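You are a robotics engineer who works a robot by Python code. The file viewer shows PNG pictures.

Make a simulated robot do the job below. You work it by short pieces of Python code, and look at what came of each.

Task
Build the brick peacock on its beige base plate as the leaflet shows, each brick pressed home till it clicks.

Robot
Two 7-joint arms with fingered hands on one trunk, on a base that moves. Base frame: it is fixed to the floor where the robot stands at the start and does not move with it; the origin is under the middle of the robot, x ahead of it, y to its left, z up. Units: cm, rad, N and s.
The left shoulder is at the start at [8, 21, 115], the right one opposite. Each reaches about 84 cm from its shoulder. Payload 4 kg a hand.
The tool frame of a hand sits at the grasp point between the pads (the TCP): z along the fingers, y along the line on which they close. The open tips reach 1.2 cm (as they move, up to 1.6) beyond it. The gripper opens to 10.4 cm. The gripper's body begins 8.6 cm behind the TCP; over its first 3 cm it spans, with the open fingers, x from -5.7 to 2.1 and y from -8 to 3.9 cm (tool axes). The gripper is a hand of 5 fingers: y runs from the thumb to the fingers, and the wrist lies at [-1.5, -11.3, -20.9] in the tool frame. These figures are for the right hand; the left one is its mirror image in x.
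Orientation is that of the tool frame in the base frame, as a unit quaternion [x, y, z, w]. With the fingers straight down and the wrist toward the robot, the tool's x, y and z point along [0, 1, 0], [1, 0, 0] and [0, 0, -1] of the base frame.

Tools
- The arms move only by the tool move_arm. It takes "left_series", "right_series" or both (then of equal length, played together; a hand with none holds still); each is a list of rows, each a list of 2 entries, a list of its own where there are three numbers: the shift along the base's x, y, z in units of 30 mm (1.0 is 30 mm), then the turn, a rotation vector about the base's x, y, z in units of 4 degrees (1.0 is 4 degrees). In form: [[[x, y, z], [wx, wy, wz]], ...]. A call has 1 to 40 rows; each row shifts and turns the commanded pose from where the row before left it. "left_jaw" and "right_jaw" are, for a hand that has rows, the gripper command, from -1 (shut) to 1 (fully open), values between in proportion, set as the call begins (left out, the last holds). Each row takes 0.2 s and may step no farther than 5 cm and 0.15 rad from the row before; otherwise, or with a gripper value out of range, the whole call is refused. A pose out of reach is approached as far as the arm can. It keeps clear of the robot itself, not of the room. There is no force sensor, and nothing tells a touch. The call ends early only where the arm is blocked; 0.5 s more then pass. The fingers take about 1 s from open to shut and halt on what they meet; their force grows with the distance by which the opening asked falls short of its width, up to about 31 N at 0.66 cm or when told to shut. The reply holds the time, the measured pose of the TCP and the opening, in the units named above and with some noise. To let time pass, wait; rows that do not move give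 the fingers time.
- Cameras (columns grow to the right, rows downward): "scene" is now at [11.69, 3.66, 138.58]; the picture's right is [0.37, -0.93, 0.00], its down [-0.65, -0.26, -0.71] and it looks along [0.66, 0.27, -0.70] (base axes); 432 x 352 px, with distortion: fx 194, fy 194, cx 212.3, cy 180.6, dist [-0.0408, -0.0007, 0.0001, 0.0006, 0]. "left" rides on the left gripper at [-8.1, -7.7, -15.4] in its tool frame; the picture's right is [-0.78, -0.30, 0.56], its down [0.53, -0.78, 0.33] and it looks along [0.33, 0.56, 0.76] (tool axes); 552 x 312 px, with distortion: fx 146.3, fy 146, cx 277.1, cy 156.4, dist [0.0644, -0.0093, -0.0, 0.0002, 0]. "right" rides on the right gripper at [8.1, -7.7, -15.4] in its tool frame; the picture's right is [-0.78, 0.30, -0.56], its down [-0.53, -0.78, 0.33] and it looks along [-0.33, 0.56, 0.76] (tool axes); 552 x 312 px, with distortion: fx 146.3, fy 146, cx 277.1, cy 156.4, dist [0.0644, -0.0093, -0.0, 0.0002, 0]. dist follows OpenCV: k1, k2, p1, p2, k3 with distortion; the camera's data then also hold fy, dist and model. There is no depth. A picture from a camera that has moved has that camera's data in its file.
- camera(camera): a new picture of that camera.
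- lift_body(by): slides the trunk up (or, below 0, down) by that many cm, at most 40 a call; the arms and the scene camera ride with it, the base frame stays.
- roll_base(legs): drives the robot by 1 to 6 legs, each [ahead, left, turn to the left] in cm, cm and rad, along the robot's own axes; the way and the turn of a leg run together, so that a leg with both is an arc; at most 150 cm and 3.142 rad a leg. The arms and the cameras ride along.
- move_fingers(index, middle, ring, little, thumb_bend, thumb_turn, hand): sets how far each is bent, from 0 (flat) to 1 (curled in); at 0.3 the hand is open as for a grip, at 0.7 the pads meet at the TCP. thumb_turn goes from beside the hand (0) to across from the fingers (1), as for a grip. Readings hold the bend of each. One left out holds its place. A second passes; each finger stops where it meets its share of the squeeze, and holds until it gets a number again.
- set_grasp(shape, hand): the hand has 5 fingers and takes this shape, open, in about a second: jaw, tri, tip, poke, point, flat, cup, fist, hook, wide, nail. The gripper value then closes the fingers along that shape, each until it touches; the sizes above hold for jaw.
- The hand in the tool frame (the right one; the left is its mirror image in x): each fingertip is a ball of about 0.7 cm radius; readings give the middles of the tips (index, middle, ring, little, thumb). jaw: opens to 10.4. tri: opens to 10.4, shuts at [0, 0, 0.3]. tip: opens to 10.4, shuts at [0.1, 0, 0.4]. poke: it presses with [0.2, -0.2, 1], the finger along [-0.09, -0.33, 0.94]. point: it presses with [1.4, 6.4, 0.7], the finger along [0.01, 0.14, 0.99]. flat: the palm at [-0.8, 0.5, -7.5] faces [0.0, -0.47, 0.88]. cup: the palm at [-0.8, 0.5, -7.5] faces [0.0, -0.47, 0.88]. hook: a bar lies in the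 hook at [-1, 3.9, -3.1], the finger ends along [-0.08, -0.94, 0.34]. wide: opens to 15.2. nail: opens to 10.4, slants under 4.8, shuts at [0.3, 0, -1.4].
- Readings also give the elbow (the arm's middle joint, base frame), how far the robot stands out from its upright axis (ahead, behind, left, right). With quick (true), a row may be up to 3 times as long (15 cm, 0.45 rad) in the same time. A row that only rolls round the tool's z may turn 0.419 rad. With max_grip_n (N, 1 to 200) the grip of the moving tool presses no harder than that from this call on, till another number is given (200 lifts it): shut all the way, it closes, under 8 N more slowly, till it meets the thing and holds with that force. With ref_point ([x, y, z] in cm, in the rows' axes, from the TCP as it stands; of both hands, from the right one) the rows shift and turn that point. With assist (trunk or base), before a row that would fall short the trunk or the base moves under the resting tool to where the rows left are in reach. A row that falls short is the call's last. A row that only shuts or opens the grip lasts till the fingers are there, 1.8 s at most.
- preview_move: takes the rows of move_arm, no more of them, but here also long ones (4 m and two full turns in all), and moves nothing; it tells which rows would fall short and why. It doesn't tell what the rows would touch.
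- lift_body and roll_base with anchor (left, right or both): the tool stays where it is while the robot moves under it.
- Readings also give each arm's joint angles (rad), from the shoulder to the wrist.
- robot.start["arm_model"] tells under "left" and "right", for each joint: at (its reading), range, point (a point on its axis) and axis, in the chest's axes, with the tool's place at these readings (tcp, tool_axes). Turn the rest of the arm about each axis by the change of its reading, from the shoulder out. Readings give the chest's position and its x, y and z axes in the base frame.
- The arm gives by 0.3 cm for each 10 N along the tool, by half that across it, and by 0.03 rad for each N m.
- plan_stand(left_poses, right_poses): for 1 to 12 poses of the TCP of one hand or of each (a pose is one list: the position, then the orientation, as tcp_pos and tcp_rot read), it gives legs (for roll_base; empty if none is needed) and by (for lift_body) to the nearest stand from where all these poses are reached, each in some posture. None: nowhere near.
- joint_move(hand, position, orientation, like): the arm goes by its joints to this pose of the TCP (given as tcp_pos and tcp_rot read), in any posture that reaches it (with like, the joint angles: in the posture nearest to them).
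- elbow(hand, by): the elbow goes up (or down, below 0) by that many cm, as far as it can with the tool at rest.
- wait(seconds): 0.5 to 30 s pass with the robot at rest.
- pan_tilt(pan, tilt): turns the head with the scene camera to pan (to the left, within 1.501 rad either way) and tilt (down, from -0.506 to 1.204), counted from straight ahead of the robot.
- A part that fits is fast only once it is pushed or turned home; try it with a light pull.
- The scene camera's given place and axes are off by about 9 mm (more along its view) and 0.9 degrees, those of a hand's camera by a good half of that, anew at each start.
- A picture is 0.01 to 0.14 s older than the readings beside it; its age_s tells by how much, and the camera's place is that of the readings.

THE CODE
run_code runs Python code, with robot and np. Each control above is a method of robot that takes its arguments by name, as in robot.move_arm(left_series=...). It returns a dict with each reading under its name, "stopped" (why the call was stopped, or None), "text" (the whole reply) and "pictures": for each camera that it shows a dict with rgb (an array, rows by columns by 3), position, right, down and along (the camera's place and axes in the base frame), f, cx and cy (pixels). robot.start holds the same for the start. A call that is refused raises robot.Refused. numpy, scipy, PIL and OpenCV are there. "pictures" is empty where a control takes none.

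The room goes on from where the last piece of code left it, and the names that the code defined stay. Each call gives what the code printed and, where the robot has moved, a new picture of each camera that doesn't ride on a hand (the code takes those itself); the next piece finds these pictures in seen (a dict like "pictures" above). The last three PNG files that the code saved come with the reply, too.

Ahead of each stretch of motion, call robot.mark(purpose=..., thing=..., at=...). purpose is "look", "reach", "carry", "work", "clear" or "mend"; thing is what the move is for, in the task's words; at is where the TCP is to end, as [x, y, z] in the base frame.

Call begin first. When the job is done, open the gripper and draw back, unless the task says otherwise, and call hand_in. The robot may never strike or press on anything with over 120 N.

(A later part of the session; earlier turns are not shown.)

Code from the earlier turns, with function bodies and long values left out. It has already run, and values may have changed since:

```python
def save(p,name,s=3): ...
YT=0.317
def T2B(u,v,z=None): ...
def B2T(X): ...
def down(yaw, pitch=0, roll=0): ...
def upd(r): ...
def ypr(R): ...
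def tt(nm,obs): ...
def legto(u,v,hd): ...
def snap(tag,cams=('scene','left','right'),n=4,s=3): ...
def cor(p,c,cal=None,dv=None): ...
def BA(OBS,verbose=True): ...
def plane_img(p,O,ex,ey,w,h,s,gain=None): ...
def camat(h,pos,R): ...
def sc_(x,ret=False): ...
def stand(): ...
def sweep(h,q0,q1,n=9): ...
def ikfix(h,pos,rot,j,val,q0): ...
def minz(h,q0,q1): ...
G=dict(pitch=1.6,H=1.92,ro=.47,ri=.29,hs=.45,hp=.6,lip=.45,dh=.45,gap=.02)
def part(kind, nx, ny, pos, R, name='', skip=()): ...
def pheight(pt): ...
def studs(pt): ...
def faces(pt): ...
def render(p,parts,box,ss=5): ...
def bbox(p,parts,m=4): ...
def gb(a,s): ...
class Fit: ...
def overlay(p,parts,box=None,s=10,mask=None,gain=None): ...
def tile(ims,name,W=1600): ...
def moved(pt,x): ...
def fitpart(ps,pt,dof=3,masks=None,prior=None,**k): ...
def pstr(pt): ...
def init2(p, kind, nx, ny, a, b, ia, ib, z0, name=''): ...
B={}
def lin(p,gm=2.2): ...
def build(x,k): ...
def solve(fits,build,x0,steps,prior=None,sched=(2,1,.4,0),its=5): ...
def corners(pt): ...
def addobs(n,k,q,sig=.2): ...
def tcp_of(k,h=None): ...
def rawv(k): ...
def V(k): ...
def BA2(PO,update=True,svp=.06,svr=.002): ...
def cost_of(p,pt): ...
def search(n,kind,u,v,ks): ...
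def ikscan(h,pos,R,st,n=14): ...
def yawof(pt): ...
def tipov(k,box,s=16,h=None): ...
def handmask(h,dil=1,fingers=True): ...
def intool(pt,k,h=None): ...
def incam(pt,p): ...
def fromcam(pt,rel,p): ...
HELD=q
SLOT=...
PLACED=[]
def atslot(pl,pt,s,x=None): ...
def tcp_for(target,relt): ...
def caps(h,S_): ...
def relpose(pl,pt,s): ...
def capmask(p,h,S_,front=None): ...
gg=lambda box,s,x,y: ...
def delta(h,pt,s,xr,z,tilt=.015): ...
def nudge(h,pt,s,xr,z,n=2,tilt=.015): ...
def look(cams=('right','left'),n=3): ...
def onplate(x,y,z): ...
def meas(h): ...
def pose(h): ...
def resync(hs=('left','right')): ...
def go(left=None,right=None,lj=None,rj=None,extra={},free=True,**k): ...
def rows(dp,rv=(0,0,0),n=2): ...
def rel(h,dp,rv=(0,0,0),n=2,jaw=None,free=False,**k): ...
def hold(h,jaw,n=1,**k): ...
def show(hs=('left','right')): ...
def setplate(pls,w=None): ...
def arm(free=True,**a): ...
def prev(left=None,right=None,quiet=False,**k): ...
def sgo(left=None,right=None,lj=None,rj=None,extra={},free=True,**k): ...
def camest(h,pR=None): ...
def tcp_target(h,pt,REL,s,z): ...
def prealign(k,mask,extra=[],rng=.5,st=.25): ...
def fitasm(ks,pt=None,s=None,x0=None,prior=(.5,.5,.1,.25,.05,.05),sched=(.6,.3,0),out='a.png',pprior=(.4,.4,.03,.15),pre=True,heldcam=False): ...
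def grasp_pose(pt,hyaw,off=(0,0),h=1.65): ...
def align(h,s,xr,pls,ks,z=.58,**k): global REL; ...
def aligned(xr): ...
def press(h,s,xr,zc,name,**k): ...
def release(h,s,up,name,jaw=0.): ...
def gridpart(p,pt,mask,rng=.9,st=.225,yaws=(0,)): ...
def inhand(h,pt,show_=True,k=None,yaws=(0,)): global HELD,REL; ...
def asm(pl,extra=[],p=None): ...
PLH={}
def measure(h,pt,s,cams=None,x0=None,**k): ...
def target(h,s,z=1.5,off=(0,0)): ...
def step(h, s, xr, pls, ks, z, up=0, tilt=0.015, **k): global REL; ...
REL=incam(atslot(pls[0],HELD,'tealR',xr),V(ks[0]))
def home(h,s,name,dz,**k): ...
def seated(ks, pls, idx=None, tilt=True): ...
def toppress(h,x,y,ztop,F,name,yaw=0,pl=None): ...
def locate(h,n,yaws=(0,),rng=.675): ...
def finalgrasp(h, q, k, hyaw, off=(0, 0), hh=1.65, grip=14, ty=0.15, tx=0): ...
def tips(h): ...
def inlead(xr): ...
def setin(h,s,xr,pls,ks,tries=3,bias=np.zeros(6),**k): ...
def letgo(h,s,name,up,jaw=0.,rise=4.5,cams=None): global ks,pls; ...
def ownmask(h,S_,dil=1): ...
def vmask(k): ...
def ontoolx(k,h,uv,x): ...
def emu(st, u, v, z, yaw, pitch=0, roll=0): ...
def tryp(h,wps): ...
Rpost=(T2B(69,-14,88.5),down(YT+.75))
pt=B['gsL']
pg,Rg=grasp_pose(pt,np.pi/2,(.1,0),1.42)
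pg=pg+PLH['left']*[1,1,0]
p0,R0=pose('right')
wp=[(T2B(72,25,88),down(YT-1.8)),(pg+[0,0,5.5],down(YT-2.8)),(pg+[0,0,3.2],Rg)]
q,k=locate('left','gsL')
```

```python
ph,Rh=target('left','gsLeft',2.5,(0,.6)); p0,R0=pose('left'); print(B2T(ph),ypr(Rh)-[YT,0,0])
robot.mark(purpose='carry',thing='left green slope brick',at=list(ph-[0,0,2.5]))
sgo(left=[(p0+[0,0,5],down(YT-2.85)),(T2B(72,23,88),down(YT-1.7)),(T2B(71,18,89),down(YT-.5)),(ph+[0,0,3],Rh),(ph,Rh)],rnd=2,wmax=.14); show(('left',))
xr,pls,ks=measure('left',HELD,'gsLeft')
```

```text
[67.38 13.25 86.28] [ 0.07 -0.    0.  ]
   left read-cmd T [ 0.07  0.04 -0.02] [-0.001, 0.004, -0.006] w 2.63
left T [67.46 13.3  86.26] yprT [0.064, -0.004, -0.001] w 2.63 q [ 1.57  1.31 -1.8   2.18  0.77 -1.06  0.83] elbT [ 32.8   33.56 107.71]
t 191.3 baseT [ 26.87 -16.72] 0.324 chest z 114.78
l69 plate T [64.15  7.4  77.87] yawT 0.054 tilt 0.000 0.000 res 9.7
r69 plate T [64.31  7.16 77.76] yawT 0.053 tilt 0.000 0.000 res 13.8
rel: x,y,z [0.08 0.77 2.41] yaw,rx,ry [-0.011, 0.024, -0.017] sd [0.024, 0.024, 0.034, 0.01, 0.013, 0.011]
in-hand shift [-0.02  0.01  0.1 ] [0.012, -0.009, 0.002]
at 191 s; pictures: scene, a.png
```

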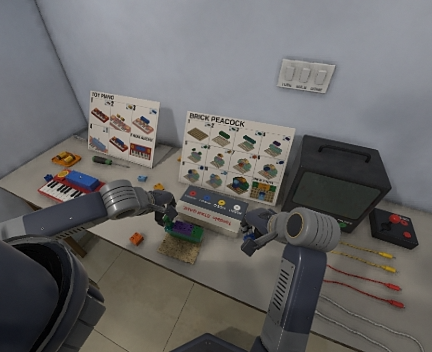

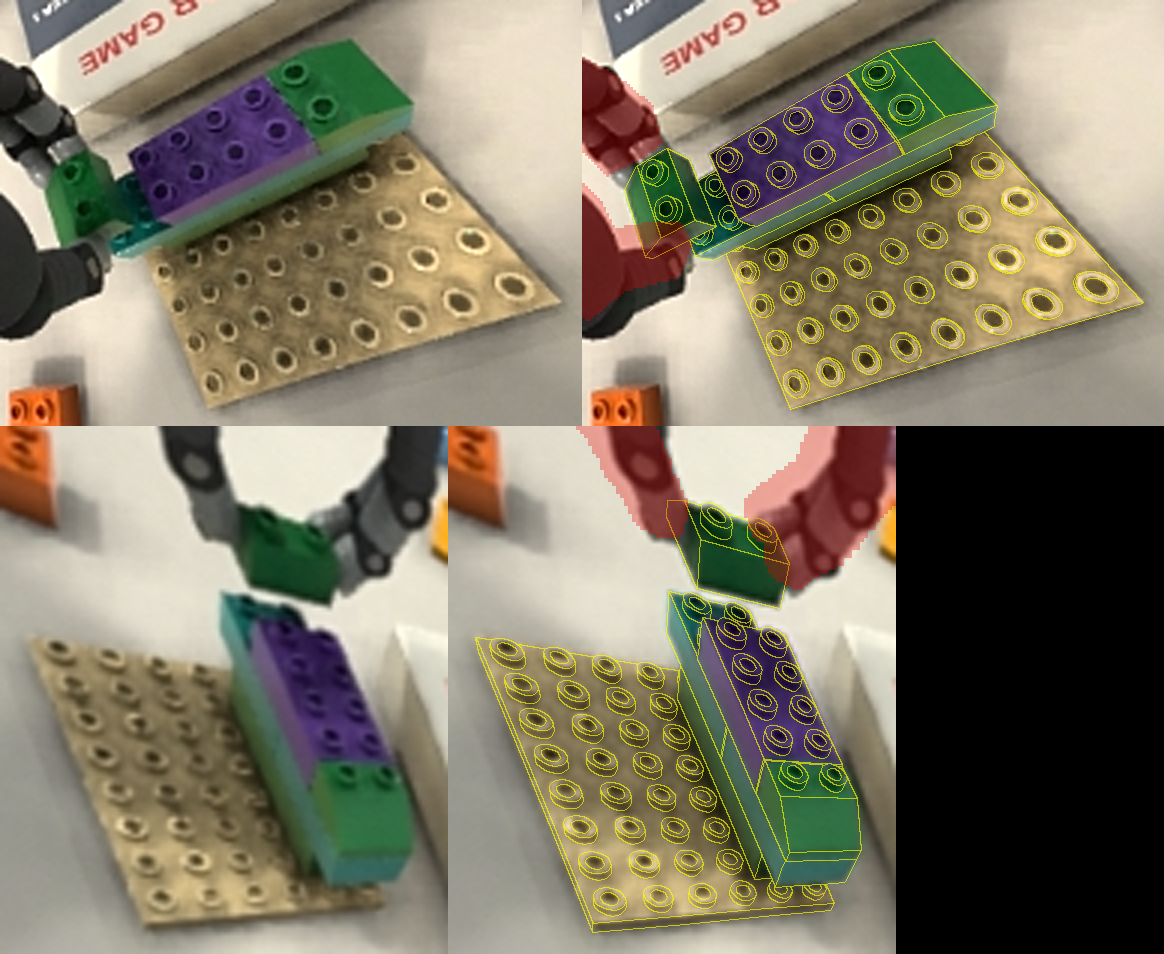

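```python
xr,pls,ks=step('left','gsLeft',xr+[0,-.25,0,0,0,0],pls,ks,1.35,out=None,tilt=.02)
xr,pls,ks=setin('left','gsLeft',xr,pls,ks,bias=np.array([0,-.04,0,0,0,0]))
if inlead(xr): xr,pls,ks=home('left','gsLeft','left green slope brick',1.15); print(tips('left'))
```

```text
left read-cmd T [-0.05 -0.08 -0.16] [-0.0, 0.006, -0.0] w 2.48
l70 plate T [64.14  7.36 77.84] yawT 0.054 tilt 0.000 0.000 res 9.2
r70 plate T [64.31  7.15 77.78] yawT 0.053 tilt 0.000 0.000 res 13.5
rel: x,y,z [-0.    0.29  1.08] yaw,rx,ry [0.012, 0.03, 0.005] sd [0.028, 0.03, 0.033, 0.01, 0.011, 0.012]
in-hand shift [-0.16  0.22  0.3 ] [-0.027, -0.014, 0.015]
   left read-cmd T [-0.02  0.03 -0.16] [0.001, 0.0, -0.003] w 2.47
l71 plate T [64.07  7.45 77.88] yawT 0.054 tilt 0.000 0.000 res 9.7
r71 plate T [64.3   7.1  77.84] yawT 0.052 tilt 0.000 0.000 res 13.5
rel: x,y,z [-0.    0.09  0.55] yaw,rx,ry [-0.0, 0.007, 0.004] sd [0.03, 0.032, 0.034, 0.012, 0.012, 0.012]
in-hand shift [-0.03  0.03  0.01] [-0.006, -0.003, 0.002]
   left read-cmd T [-0.11  0.22 -0.07] [0.001, 0.0, -0.003] w 2.48
l72 plate T [64.13  7.38 77.84] yawT 0.051 tilt 0.000 0.000 res 9.5
r72 plate T [64.31  7.09 77.78] yawT 0.051 tilt 0.000 0.000 res 13.0
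rel: x,y,z [-0.05  0.11  0.42] yaw,rx,ry [0.006, 0.009, -0.002] sd [0.034, 0.036, 0.038, 0.012, 0.015, 0.015]
in-hand shift [ 0.03 -0.04 -0.08] [0.001, -0.006, -0.003]
[-0.87  1.84  0.44  0.95  1.78  0.36 -0.12 -2.31  0.26]
   left read-cmd T [0.11 0.   0.06] [0.001, 0.0, 0.004] w 2.48
l73 plate T [64.24  7.21 77.9 ] yawT 0.049 tilt 0.000 0.000 res 9.6
r73 plate T [64.33  7.   77.78] yawT 0.050 tilt 0.000 0.000 res 13.2
rel: x,y,z [0.09 0.05 0.3 ] yaw,rx,ry [0.009, 0.004, -0.003] sd [0.029, 0.036, 0.04, 0.014, 0.015, 0.013]
in-hand shift [ 0.01 -0.01  0.05] [0.004, 0.003, -0.003]
[-0.87  1.84  0.44  0.95  1.78  0.36 -0.12 -2.31  0.26]
   left read-cmd T [ 0.06 -0.12 -0.1 ] [0.001, -0.003, 0.002] w 2.48
l74 plate T [64.22  7.11 77.81] yawT 0.049 tilt 0.000 0.000 res 9.6
r74 plate T [64.33  6.95 77.78] yawT 0.051 tilt 0.000 0.000 res 13.8
rel: x,y,z [-0.1   0.02  0.35] yaw,rx,ry [0.007, 0.013, -0.002] sd [0.025, 0.032, 0.029, 0.011, 0.014, 0.012]
in-hand shift [-0.    0.02 -0.02] [-0.011, -0.01, 0.001]
[-0.87  1.84  0.44  0.95  1.78  0.36 -0.12 -2.31  0.26]
at 197 s; pictures: scene
```

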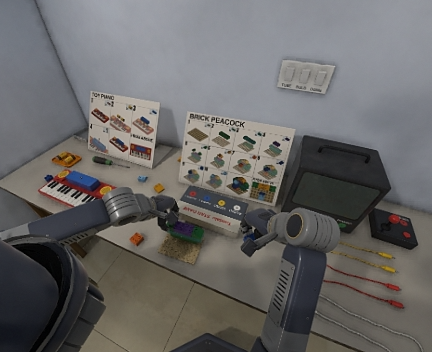

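```python
def zoom(ks,pls,s,xr,pt=None,m=14,sc=9,name='a.png'):
    ims=[]
    for k,pl_ in zip(ks,pls):
        p=V(k); q=atslot(pl_,pt or HELD,s,xr); ims+=list(overlay(p,asm(pl_,[(q,SLOT[s][2])],p),bbox(p,[q],m),s=sc,mask=vmask(k)))
    tile(ims,name,1400)
zoom(ks,pls,'gsLeft',xr)
```

```text
at 197 s; pictures: a.png
```

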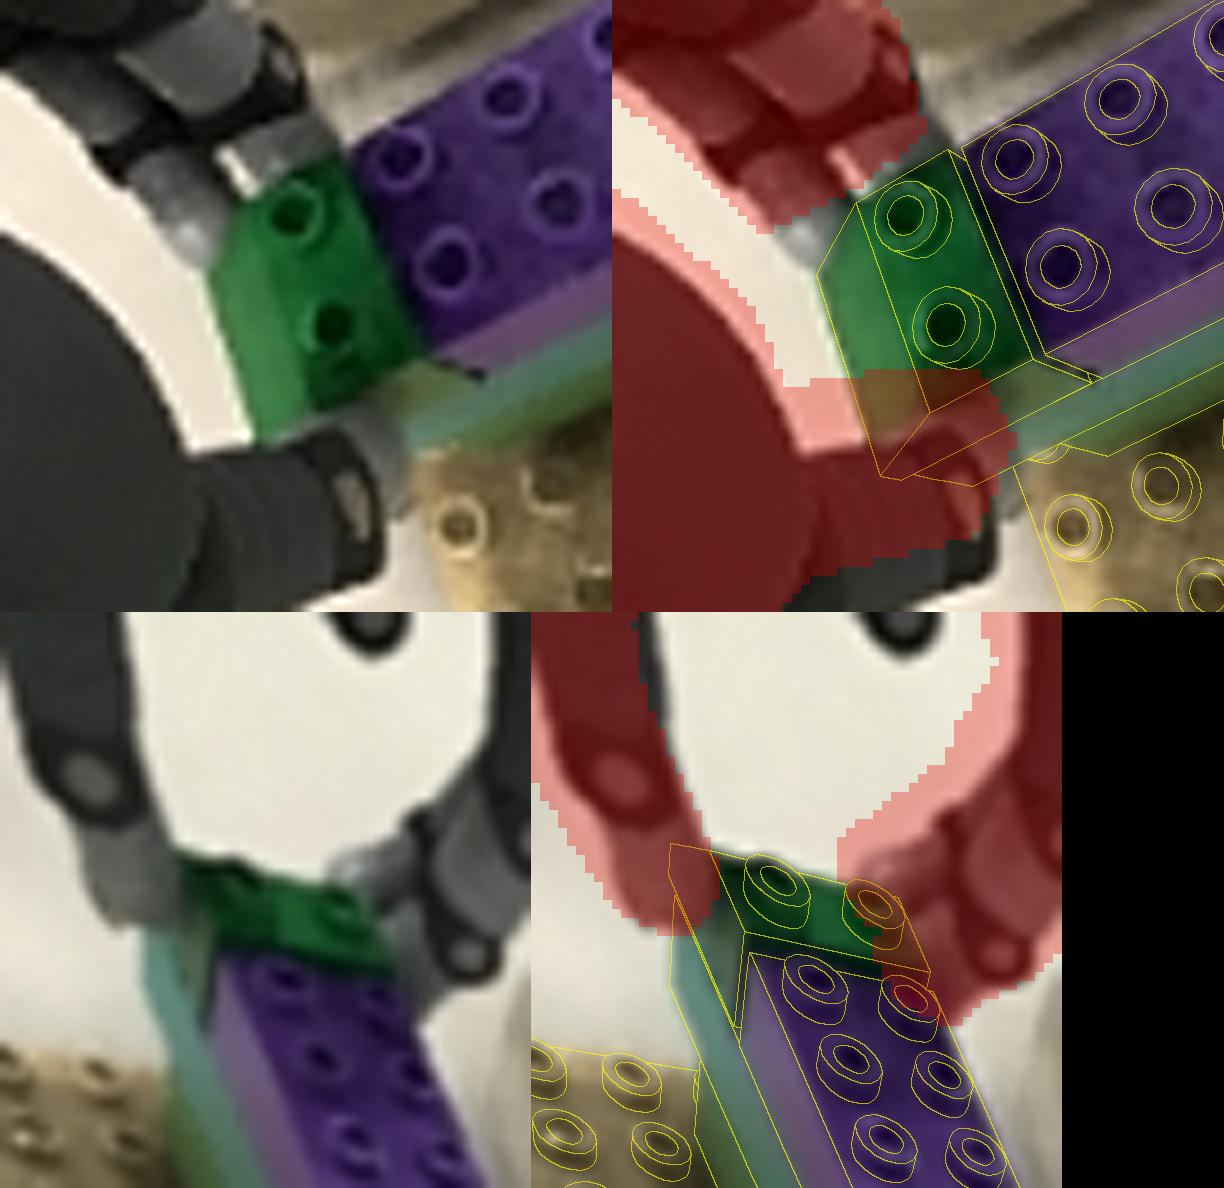

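```python
import inspect, os
print(SLOT); show(); print(xr)
for k,v in B.items(): print(k,pstr(v))
```

```text
{'g26': (3.2, 0, 0, 0), 'tealL': (3.2, 3.2, 1, 0), 'tealR': (3.2, -3.2, 1, 0), 'pur': (3.2, 0, 2, 0), 'gsLeft': (3.2, 4.8, 2, -1.5707963267948966), 'gsRight': (3.2, -4.8, 2, 1.5707963267948966), 'yelLeft': (3.2, 1.6, 3, -1.5707963267948966), 'yelRight': (3.2, -1.6, 3, 1.5707963267948966), 'orange': (-1.6, 0, 0, 0), 'blue': (-2.4, 0, 1, -1.5707963267948966), 'round': (-3.2, 0, 2, 0), 'lblue': (-3.2, 0, 3, 0)}
left T [67.42 12.21 84.25] yprT [0.054, 0.0, -0.053] w 2.48 q [ 1.59  1.26 -1.87  2.15  0.73 -0.99  0.82] elbT [ 32.25  32.47 106.28]
right T [ 68.86 -13.97  88.3 ] yprT [0.753, 0.0, 0.006] w 2.71 q [-1.24  0.6   0.92  1.94 -0.18 -1.71 -0.56] elbT [ 38.98 -22.14  89.67]
t 197.1 baseT [ 26.87 -16.72] 0.324 chest z 115.06
[-0.1   0.02  0.01  0.35  0.01 -0.  ]
pur pur T [ 70.01 -64.46  77.89] yawT -0.063 tilt 0.000 0.000
g26 g26 T [ 67.22 -75.89  77.89] yawT -1.631 tilt 0.000 0.000
blue blue T [ 86.68 -76.5   77.89] yawT -0.056 tilt 0.000 0.000
gsR gsR T [ 80.98 -69.07  77.89] yawT 1.247 tilt 0.000 0.000
plate plate T [64.27  7.03 77.89] yawT 0.050 tilt 0.000 0.000
teal1 teal1 T [62.52 -8.88 77.89] yawT 0.620 tilt 0.000 0.000
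teal2 teal2 T [ 73.93 -21.86  77.89] yawT 0.187 tilt 0.000 0.000
gsL gsL T [72.62 22.36 77.89] yawT 1.695 tilt 0.000 0.000
orange orange T [59.97 22.   77.89] yawT 1.379 tilt 0.000 0.000
yel1 yel1 T [83.27 28.13 77.89] yawT 1.187 tilt 0.000 0.000
yel2 yel2 T [105.05  28.66  77.91] yawT -1.852 tilt 0.000 0.000
lblue lblue T [86.   38.33 77.91] yawT -2.934 tilt 0.000 0.000
round round T [69.72 78.75 77.91] yawT -0.782 tilt 0.000 0.000
at 197 s; pictures: none, as the robot has not moved
```

```python
xr,pls,ks=measure('left',HELD,'gsLeft'); print(tips('left'))
```

```text
l75 plate T [64.22  7.11 77.81] yawT 0.049 tilt 0.000 0.000 res 9.8
r75 plate T [64.33  6.95 77.79] yawT 0.051 tilt 0.000 0.000 res 13.6
rel: x,y,z [-0.07  0.03  0.35] yaw,rx,ry [-0.0, 0.019, -0.009] sd [0.031, 0.031, 0.036, 0.012, 0.015, 0.012]
in-hand shift [-0.02  0.01 -0.  ] [-0.003, -0.016, 0.007]
[-0.87  1.84  0.44  0.95  1.78  0.36 -0.12 -2.31  0.26]
at 197 s; pictures: a.png
```

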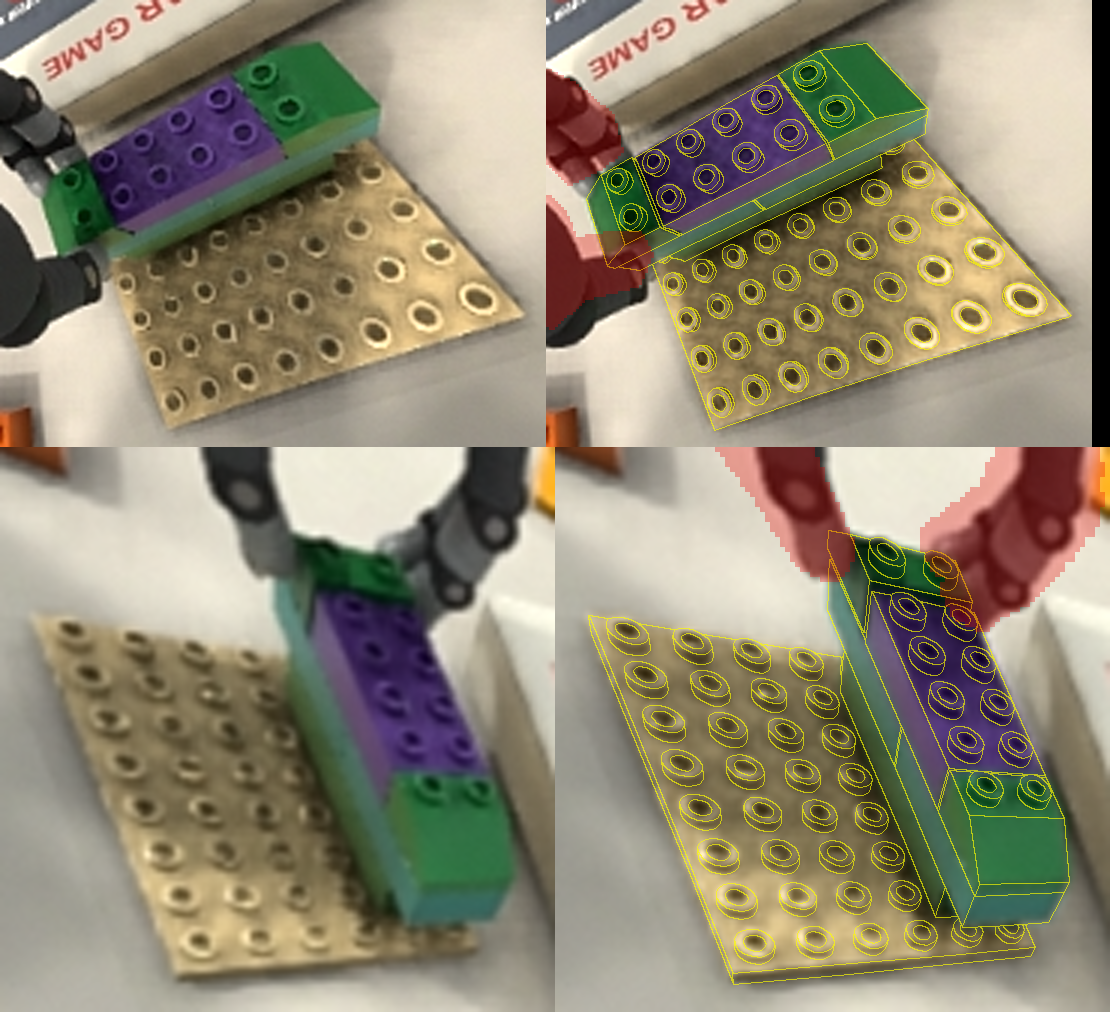

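```python
robot.mark(purpose='work',thing='left green slope brick, pressed home',at=list(pose('left')[0]-[0,0,.3]))
rel('left',B['plate']['R'].apply([.04,0,-.3]),n=2)
xr,pls,ks=measure('left',HELD,'gsLeft'); print(tips('left'))
```

```text
left read-cmd T [ 0.   -0.06  0.25] [0.002, -0.004, 0.001] w 2.48
l76 plate T [64.14  7.17 77.86] yawT 0.049 tilt 0.000 0.000 res 10.0
r76 plate T [64.33  6.99 77.81] yawT 0.052 tilt 0.000 0.000 res 13.1
rel: x,y,z [-0.06  0.03  0.33] yaw,rx,ry [0.006, 0.019, -0.025] sd [0.03, 0.034, 0.035, 0.013, 0.014, 0.014]
in-hand shift [-0.05 -0.02 -0.06] [0.005, -0.024, -0.003]
[-0.81  1.68  0.41  0.89  1.81  0.26 -0.18 -2.4   0.29]
at 198 s; pictures: scene, a.png
```

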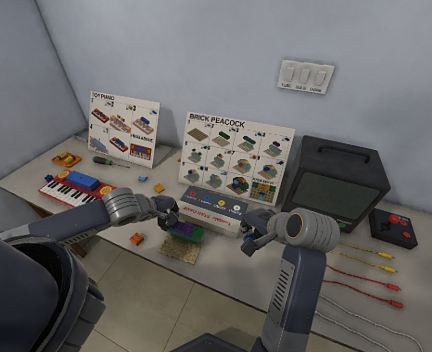

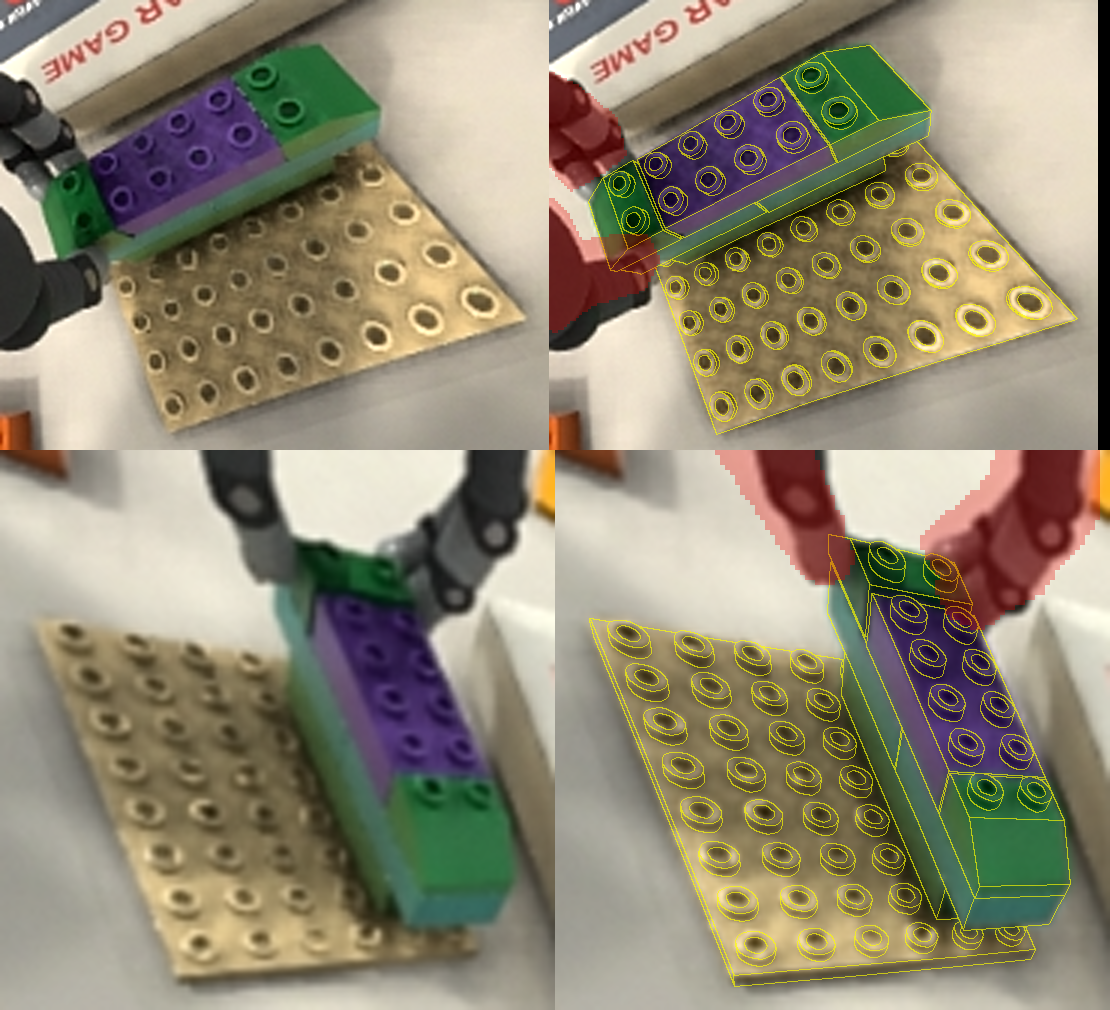

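```python
xr,pls,ks=home('left','gsLeft','left green slope brick',1.0); print(tips('left'))
```

```text
left read-cmd T [-0.01 -0.19  0.94] [-0.0, -0.011, -0.002] w 2.16
l77 plate T [64.17  7.14 77.81] yawT 0.051 tilt 0.000 0.000 res 9.7
r77 plate T [64.31  6.92 77.86] yawT 0.050 tilt 0.000 0.000 res 12.9
rel: x,y,z [-0.07  0.07  0.28] yaw,rx,ry [0.009, 0.014, -0.01] sd [0.031, 0.037, 0.032, 0.013, 0.015, 0.013]
in-hand shift [-0.27  0.13 -0.08] [-0.016, -0.014, -0.004]
[-0.77  1.77  0.35  1.22  1.74  0.32  0.07 -2.28  0.32]
at 199 s; pictures: scene, a.png
```

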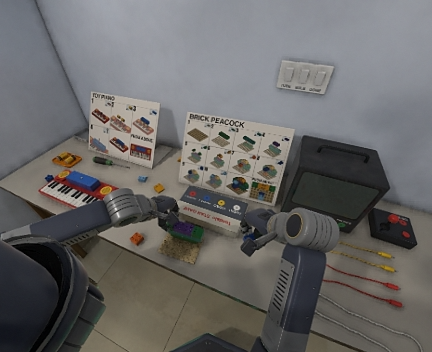

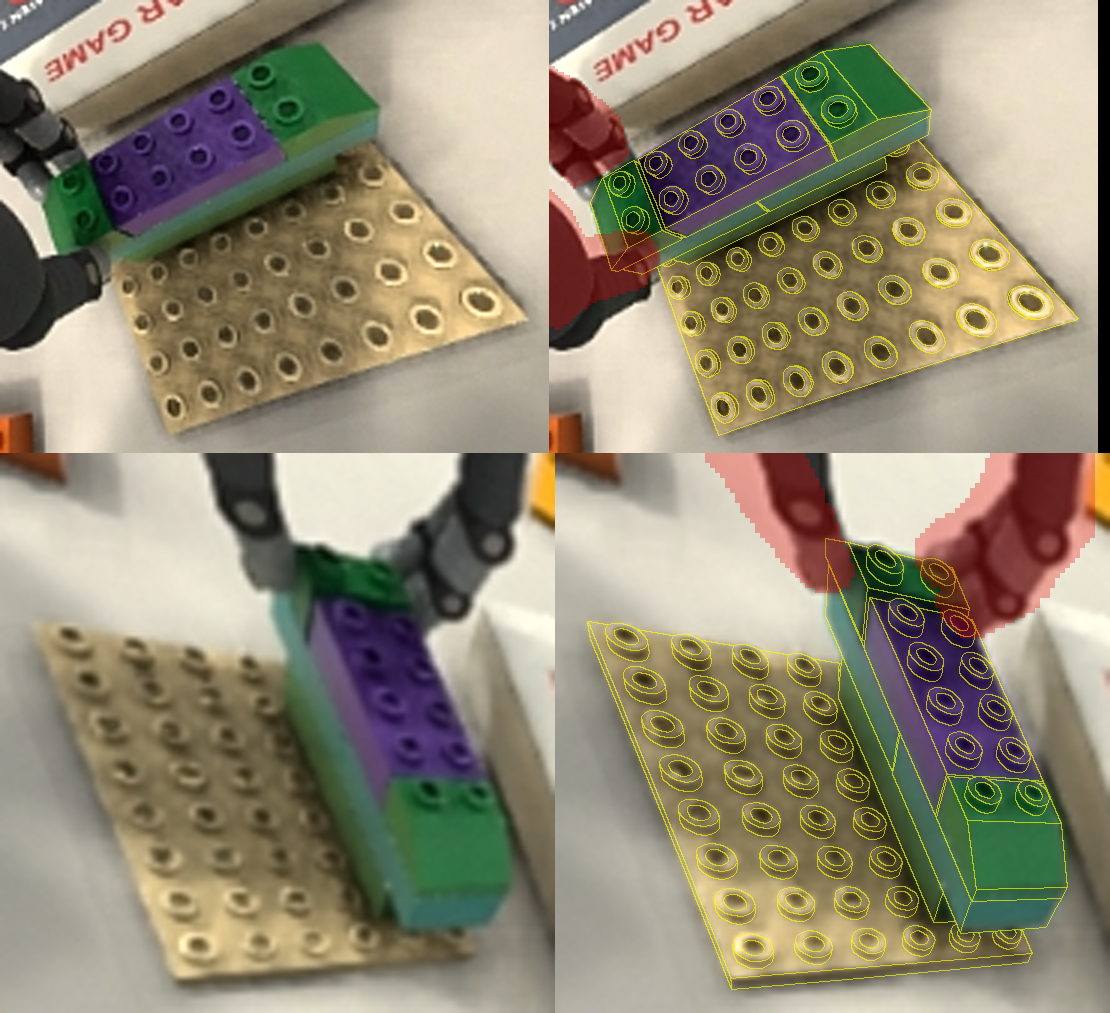

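```python
zoom(ks,pls,'gsLeft',xr,m=12,sc=12,name='a.png')
print(pstr(HELD)); print({k:v for k,v in HELD.items() if k not in('pos','R')}); print(G)
for pt,s in PLACED: print(s,{k:v for k,v in pt.items() if k not in('pos','R')})
show()
```

```text
gsL T [72.77 22.53 78.01] yawT 1.682 tilt 0.020 0.005
{'kind': 'slope', 'nx': 2, 'ny': 2, 'name': 'gsL', 'skip': ()}
{'pitch': 1.6, 'H': 1.92, 'ro': 0.475, 'ri': 0.265, 'hs': 0.43, 'hp': 0.64, 'lip': 0.6, 'dh': 0.3, 'gap': 0.08}
g26 {'kind': 'brick', 'nx': 2, 'ny': 6, 'name': 'g26', 'skip': ()}
tealL {'kind': 'brick', 'nx': 2, 'ny': 4, 'name': 'teal1', 'skip': ()}
tealR {'kind': 'brick', 'nx': 2, 'ny': 4, 'name': 'teal2', 'skip': ()}
pur {'kind': 'brick', 'nx': 2, 'ny': 4, 'name': 'pur', 'skip': ()}
gsRight {'kind': 'slope', 'nx': 2, 'ny': 2, 'name': 'gsR', 'skip': ()}
left T [67.38 12.14 83.99] yprT [0.05, 0.009, -0.055] w 2.16 q [ 1.6   1.24 -1.88  2.14  0.71 -0.97  0.81] elbT [ 32.21  32.67 105.95]
right T [ 68.71 -14.13  88.36] yprT [0.753, 0.003, 0.005] w 2.7 q [-1.24  0.6   0.92  1.94 -0.18 -1.71 -0.56] elbT [ 38.69 -22.42  89.36]
t 199.2 baseT [ 26.87 -16.72] 0.324 chest z 115.0
at 199 s; pictures: none, as the robot has not moved
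```

View /workdir/runs/start0/a.png

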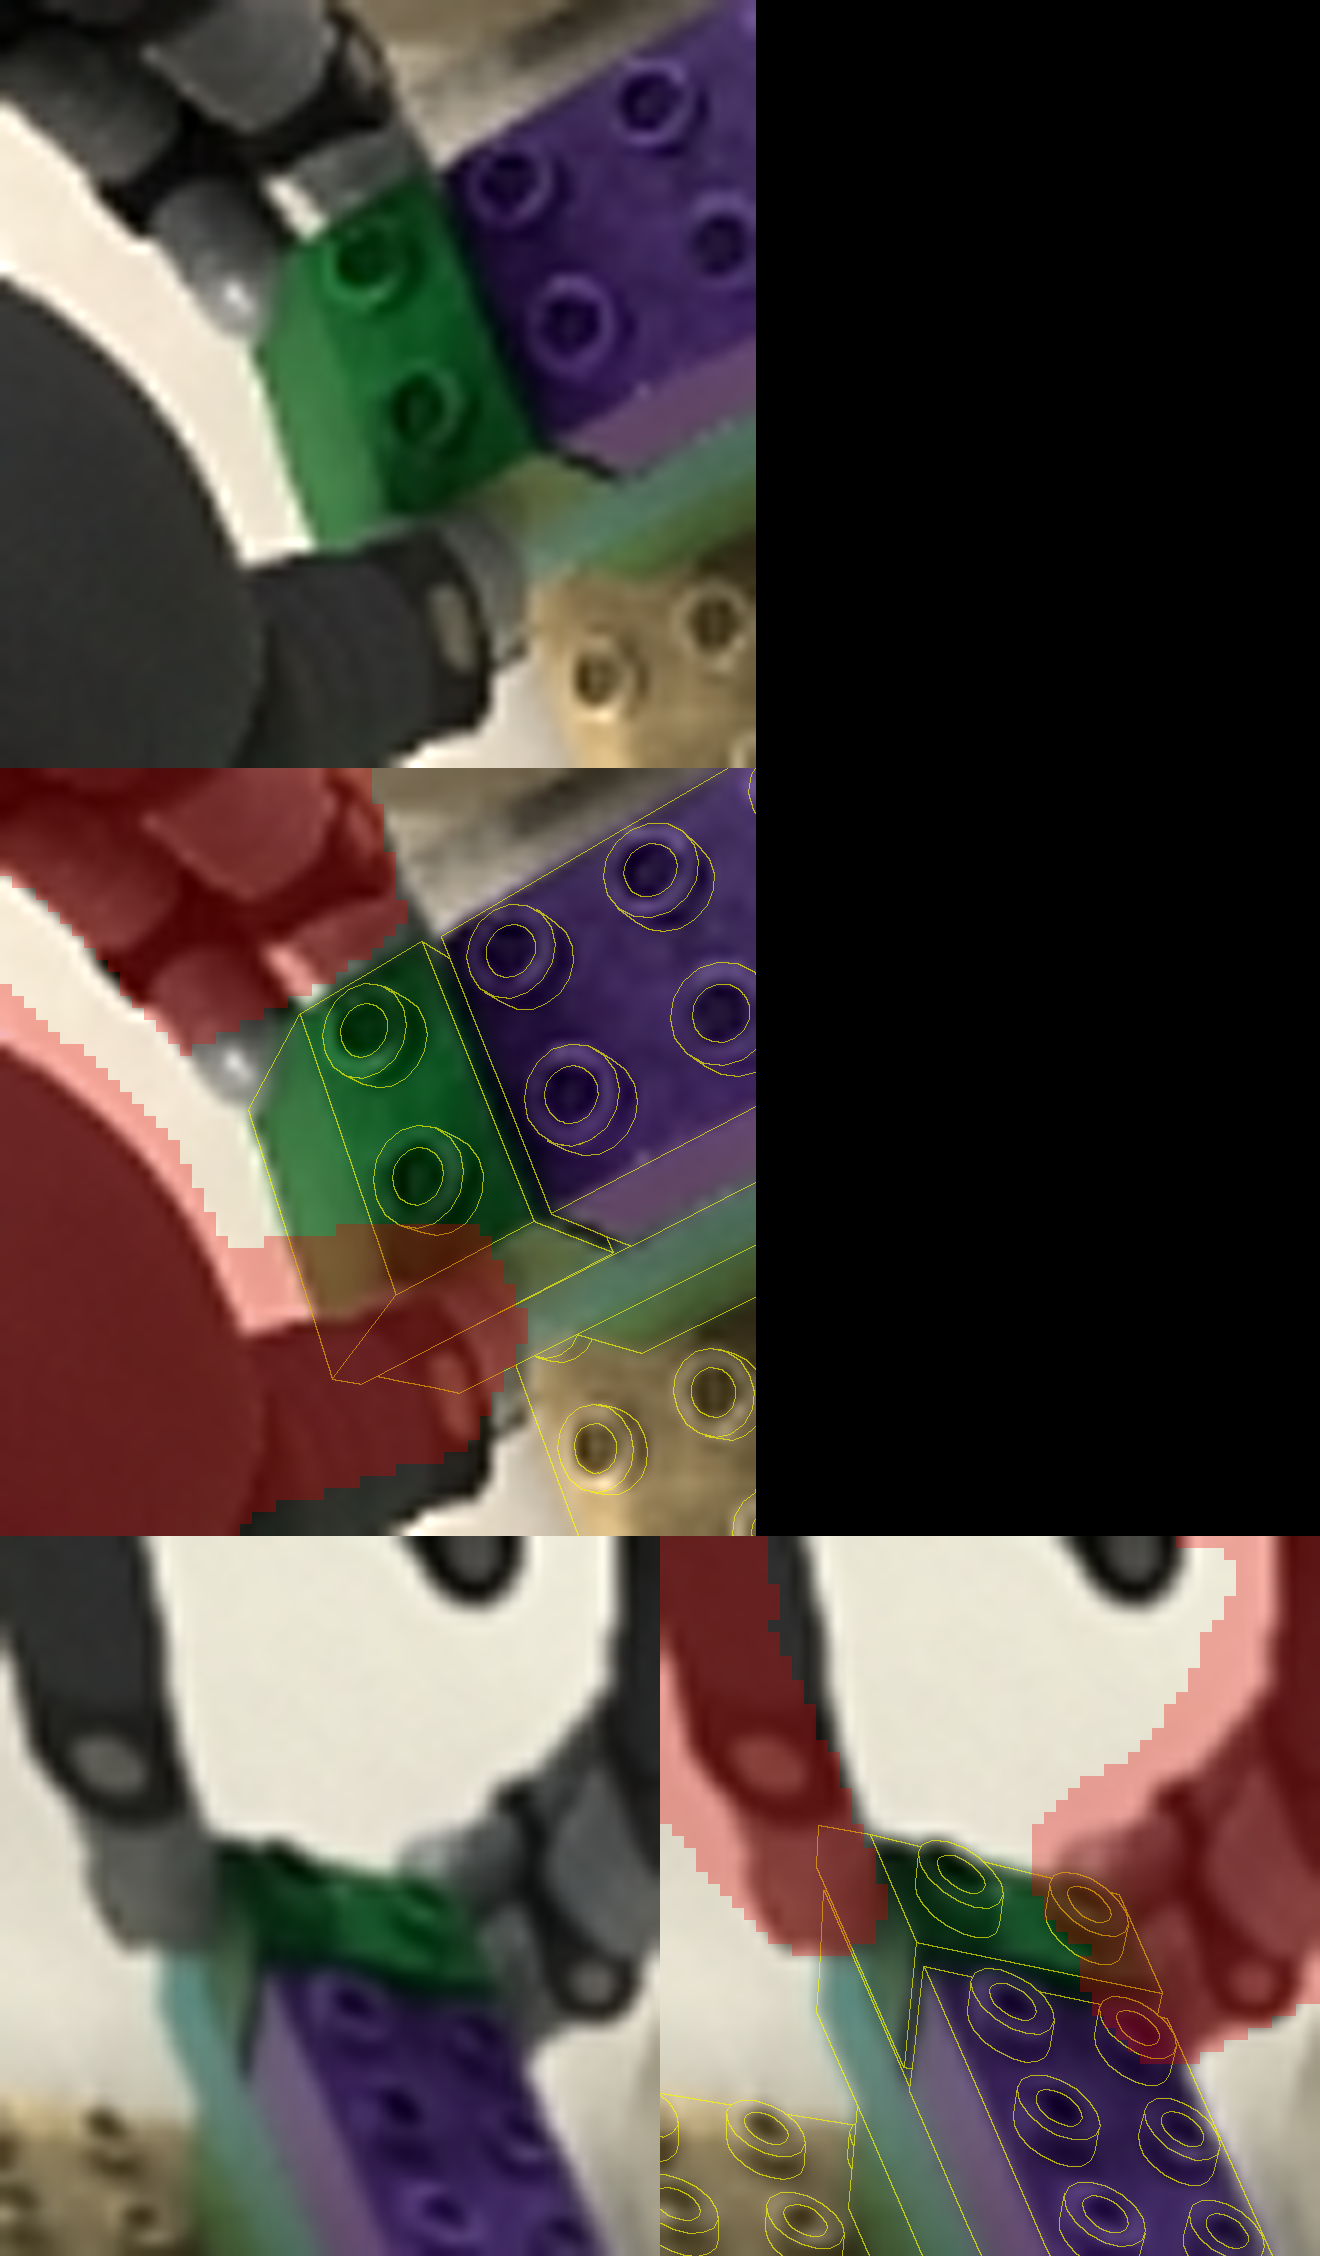

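```python
rel('left',T2B(0,.08,-.35),n=2)
xr,pls,ks=measure('left',HELD,'gsLeft',x0=np.array([0,0,0,.15,0,0])); print(tips('left'))
```

```text
left read-cmd T [-0.04 -0.31  1.34] [0.001, -0.016, -0.004] w 2.16
l78 plate T [64.13  7.17 77.77] yawT 0.050 tilt 0.000 0.000 res 9.7
r78 plate T [64.29  6.9  77.88] yawT 0.049 tilt 0.000 0.000 res 13.2
rel: x,y,z [-0.06  0.05  0.26] yaw,rx,ry [0.007, 0.005, -0.012] sd [0.034, 0.029, 0.03, 0.012, 0.013, 0.015]
in-hand shift [-0.28  0.12 -0.13] [-0.014, -0.005, -0.009]
[-0.73  1.54  0.38  1.15  1.54  0.33  0.07 -2.28  0.32]
at 200 s; pictures: scene, a.png
```

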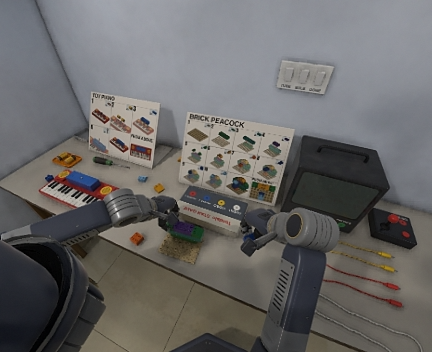

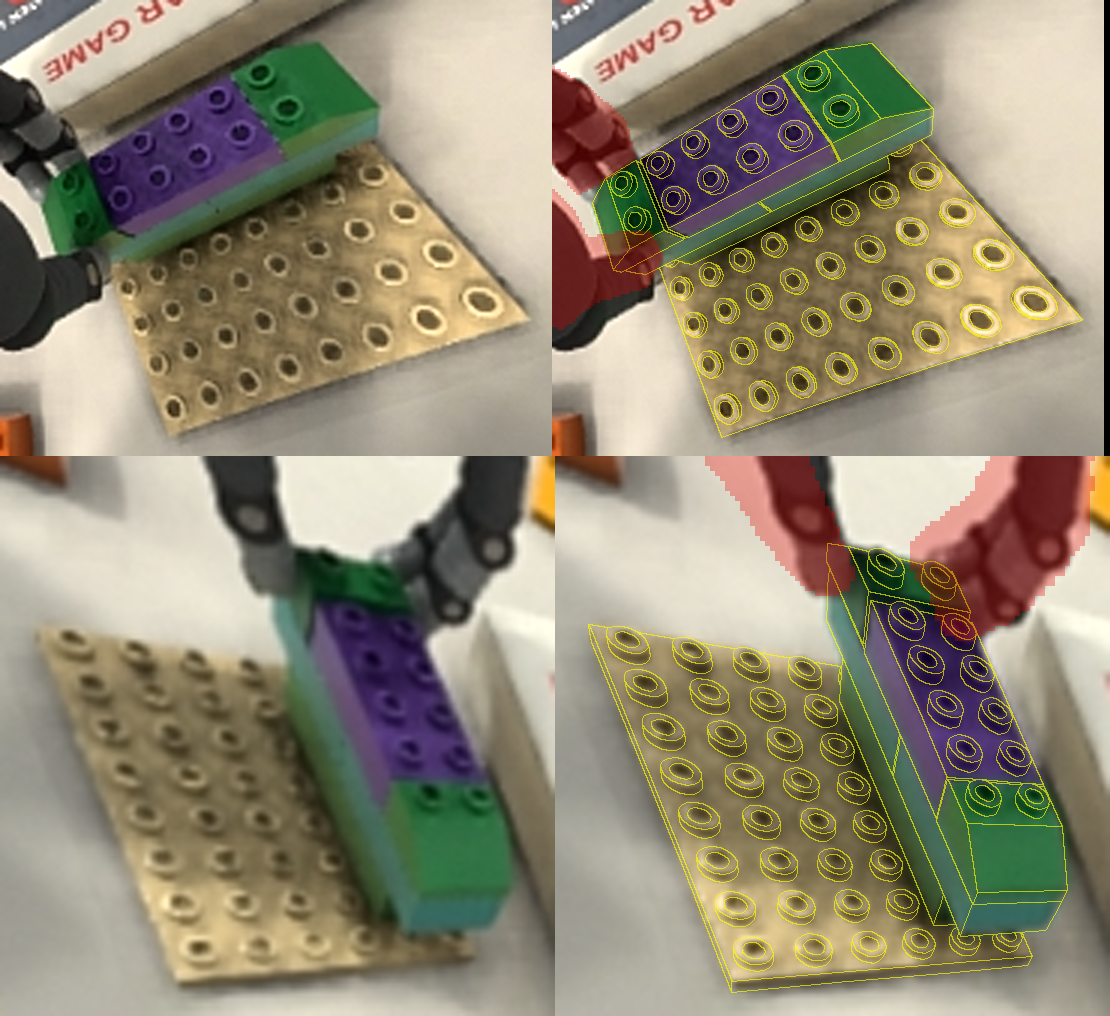

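```python
robot.mark(purpose='mend',thing='left green slope brick',at=list(pose('left')[0]+[0,0,1.4]))
rel('left',T2B(0,-.08,1.45),n=3)
hold('left',-1,n=2,max_grip_n=14)
xr,pls,ks=measure('left',HELD,'gsLeft'); print(tips('left')); show()
```

```text
left read-cmd T [0.11 0.01 0.09] [-0.003, 0.002, -0.001] w 2.07
   left read-cmd T [0.11 0.23 0.11] [0.003, -0.002, -0.002] w 2.11
l79 plate T [64.24  7.36 77.88] yawT 0.052 tilt 0.000 0.000 res 9.5
r79 plate T [64.25  7.11 77.82] yawT 0.055 tilt 0.000 0.000 res 13.4
rel: x,y,z [-0.03  0.08  0.34] yaw,rx,ry [-0.063, 0.017, -0.017] sd [0.028, 0.026, 0.029, 0.012, 0.012, 0.014]
in-hand shift [-0.1   0.08 -0.09] [0.035, 0.002, 0.047]
[-0.96  1.6   0.38  0.91  1.76  0.41  0.12 -2.41  0.3 ]
left T [67.5  12.57 84.26] yprT [0.05, -0.001, -0.052] w 2.11 q [ 1.6   1.25 -1.87  2.14  0.73 -0.99  0.81] elbT [ 32.14  33.04 106.2 ]
right T [ 68.73 -13.95  88.35] yprT [0.753, 0.0, 0.006] w 2.7 q [-1.24  0.6   0.92  1.94 -0.18 -1.71 -0.56] elbT [ 38.87 -22.14  89.68]
t 201.6 baseT [ 26.87 -16.72] 0.326 chest z 115.12
at 202 s; pictures: scene, a.png
```

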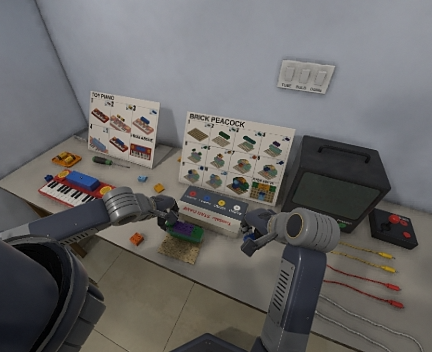

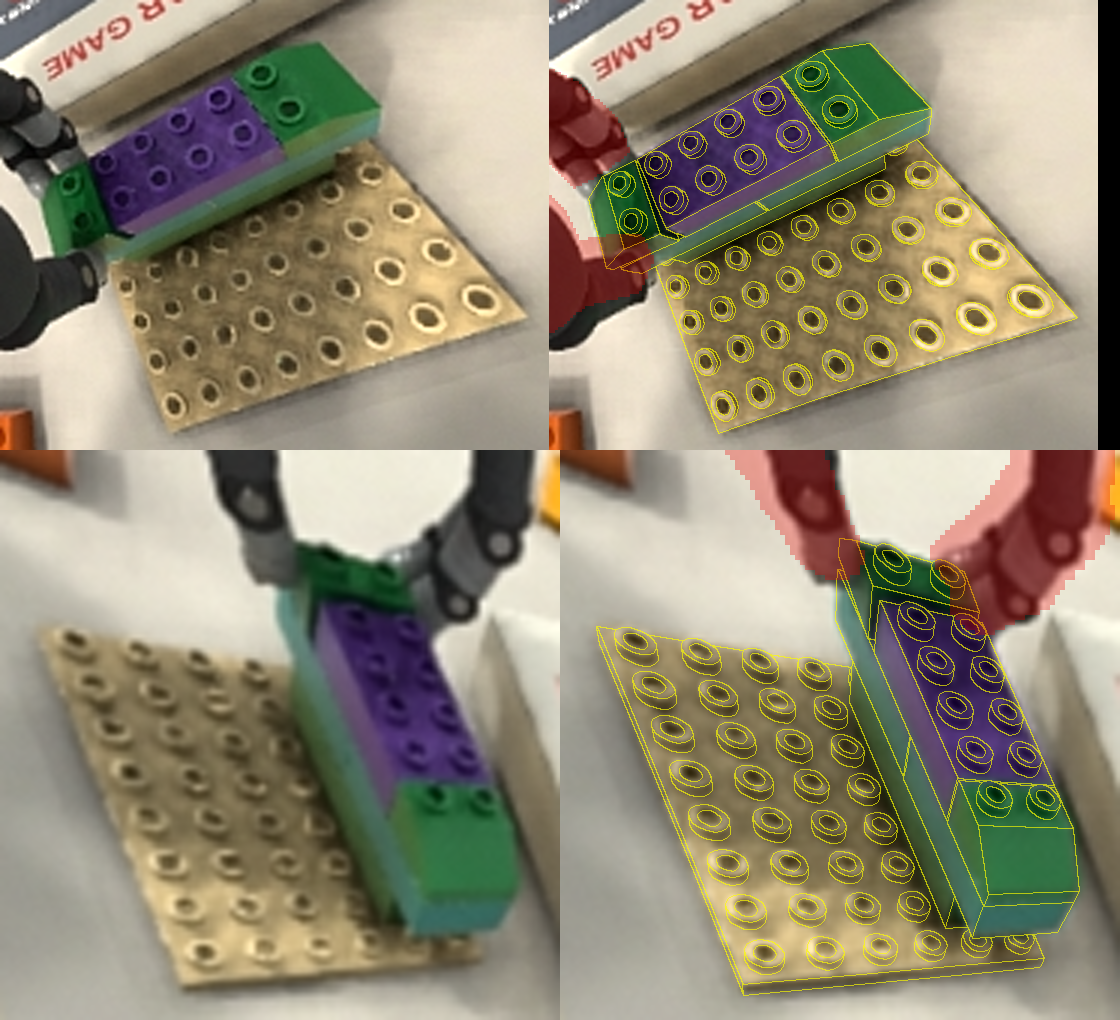

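```python
ks=look(('left','right'),n=10)
for kk in (ks,ks[:1],ks[1:]):
  for z in (.43,):
    x_,p_=fitasm(kk,HELD,'gsLeft',np.array([-.03,0,-.05,z,0,0]),prior=(.5,.5,.1,.002,.01,.01),out=None)
x_,p_=fitasm(ks,HELD,'gsLeft',np.array([-.03,0,-.05,.43,0,0]),out=None)
zoom(ks,p_,'gsLeft',x_,m=10,sc=11,name='b.png')
for k in ks: print(k,B2T(V(k)['position']))
```

```text
l80 plate T [64.24  7.36 77.89] yawT 0.052 tilt 0.000 0.000 res 9.5
r80 plate T [64.25  7.11 77.82] yawT 0.053 tilt 0.000 0.000 res 13.3
rel: x,y,z [-0.12  0.02  0.43] yaw,rx,ry [-0.043, 0.01, -0.005] sd [0.024, 0.022, 0.002, 0.011, 0.008, 0.008]
l80 plate T [64.24  7.36 77.88] yawT 0.052 tilt 0.000 0.000 res 9.5
rel: x,y,z [-0.11  0.02  0.43] yaw,rx,ry [-0.053, 0.002, -0.003] sd [0.031, 0.024, 0.002, 0.014, 0.009, 0.009]
r80 plate T [64.25  7.12 77.82] yawT 0.055 tilt 0.000 0.000 res 13.3
rel: x,y,z [-0.16 -0.08  0.43] yaw,rx,ry [-0.041, -0.0, -0.002] sd [0.047, 0.034, 0.002, 0.02, 0.009, 0.01]
l80 plate T [64.24  7.36 77.88] yawT 0.052 tilt 0.000 0.000 res 9.5
r80 plate T [64.24  7.09 77.85] yawT 0.054 tilt 0.000 0.000 res 13.3
rel: x,y,z [-0.03  0.08  0.35] yaw,rx,ry [-0.062, 0.017, -0.022] sd [0.03, 0.027, 0.036, 0.012, 0.013, 0.013]
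l80 [60.83  5.11 99.84]
r80 [ 57.4  -13.55 104.34]
at 202 s; pictures: b.png
```

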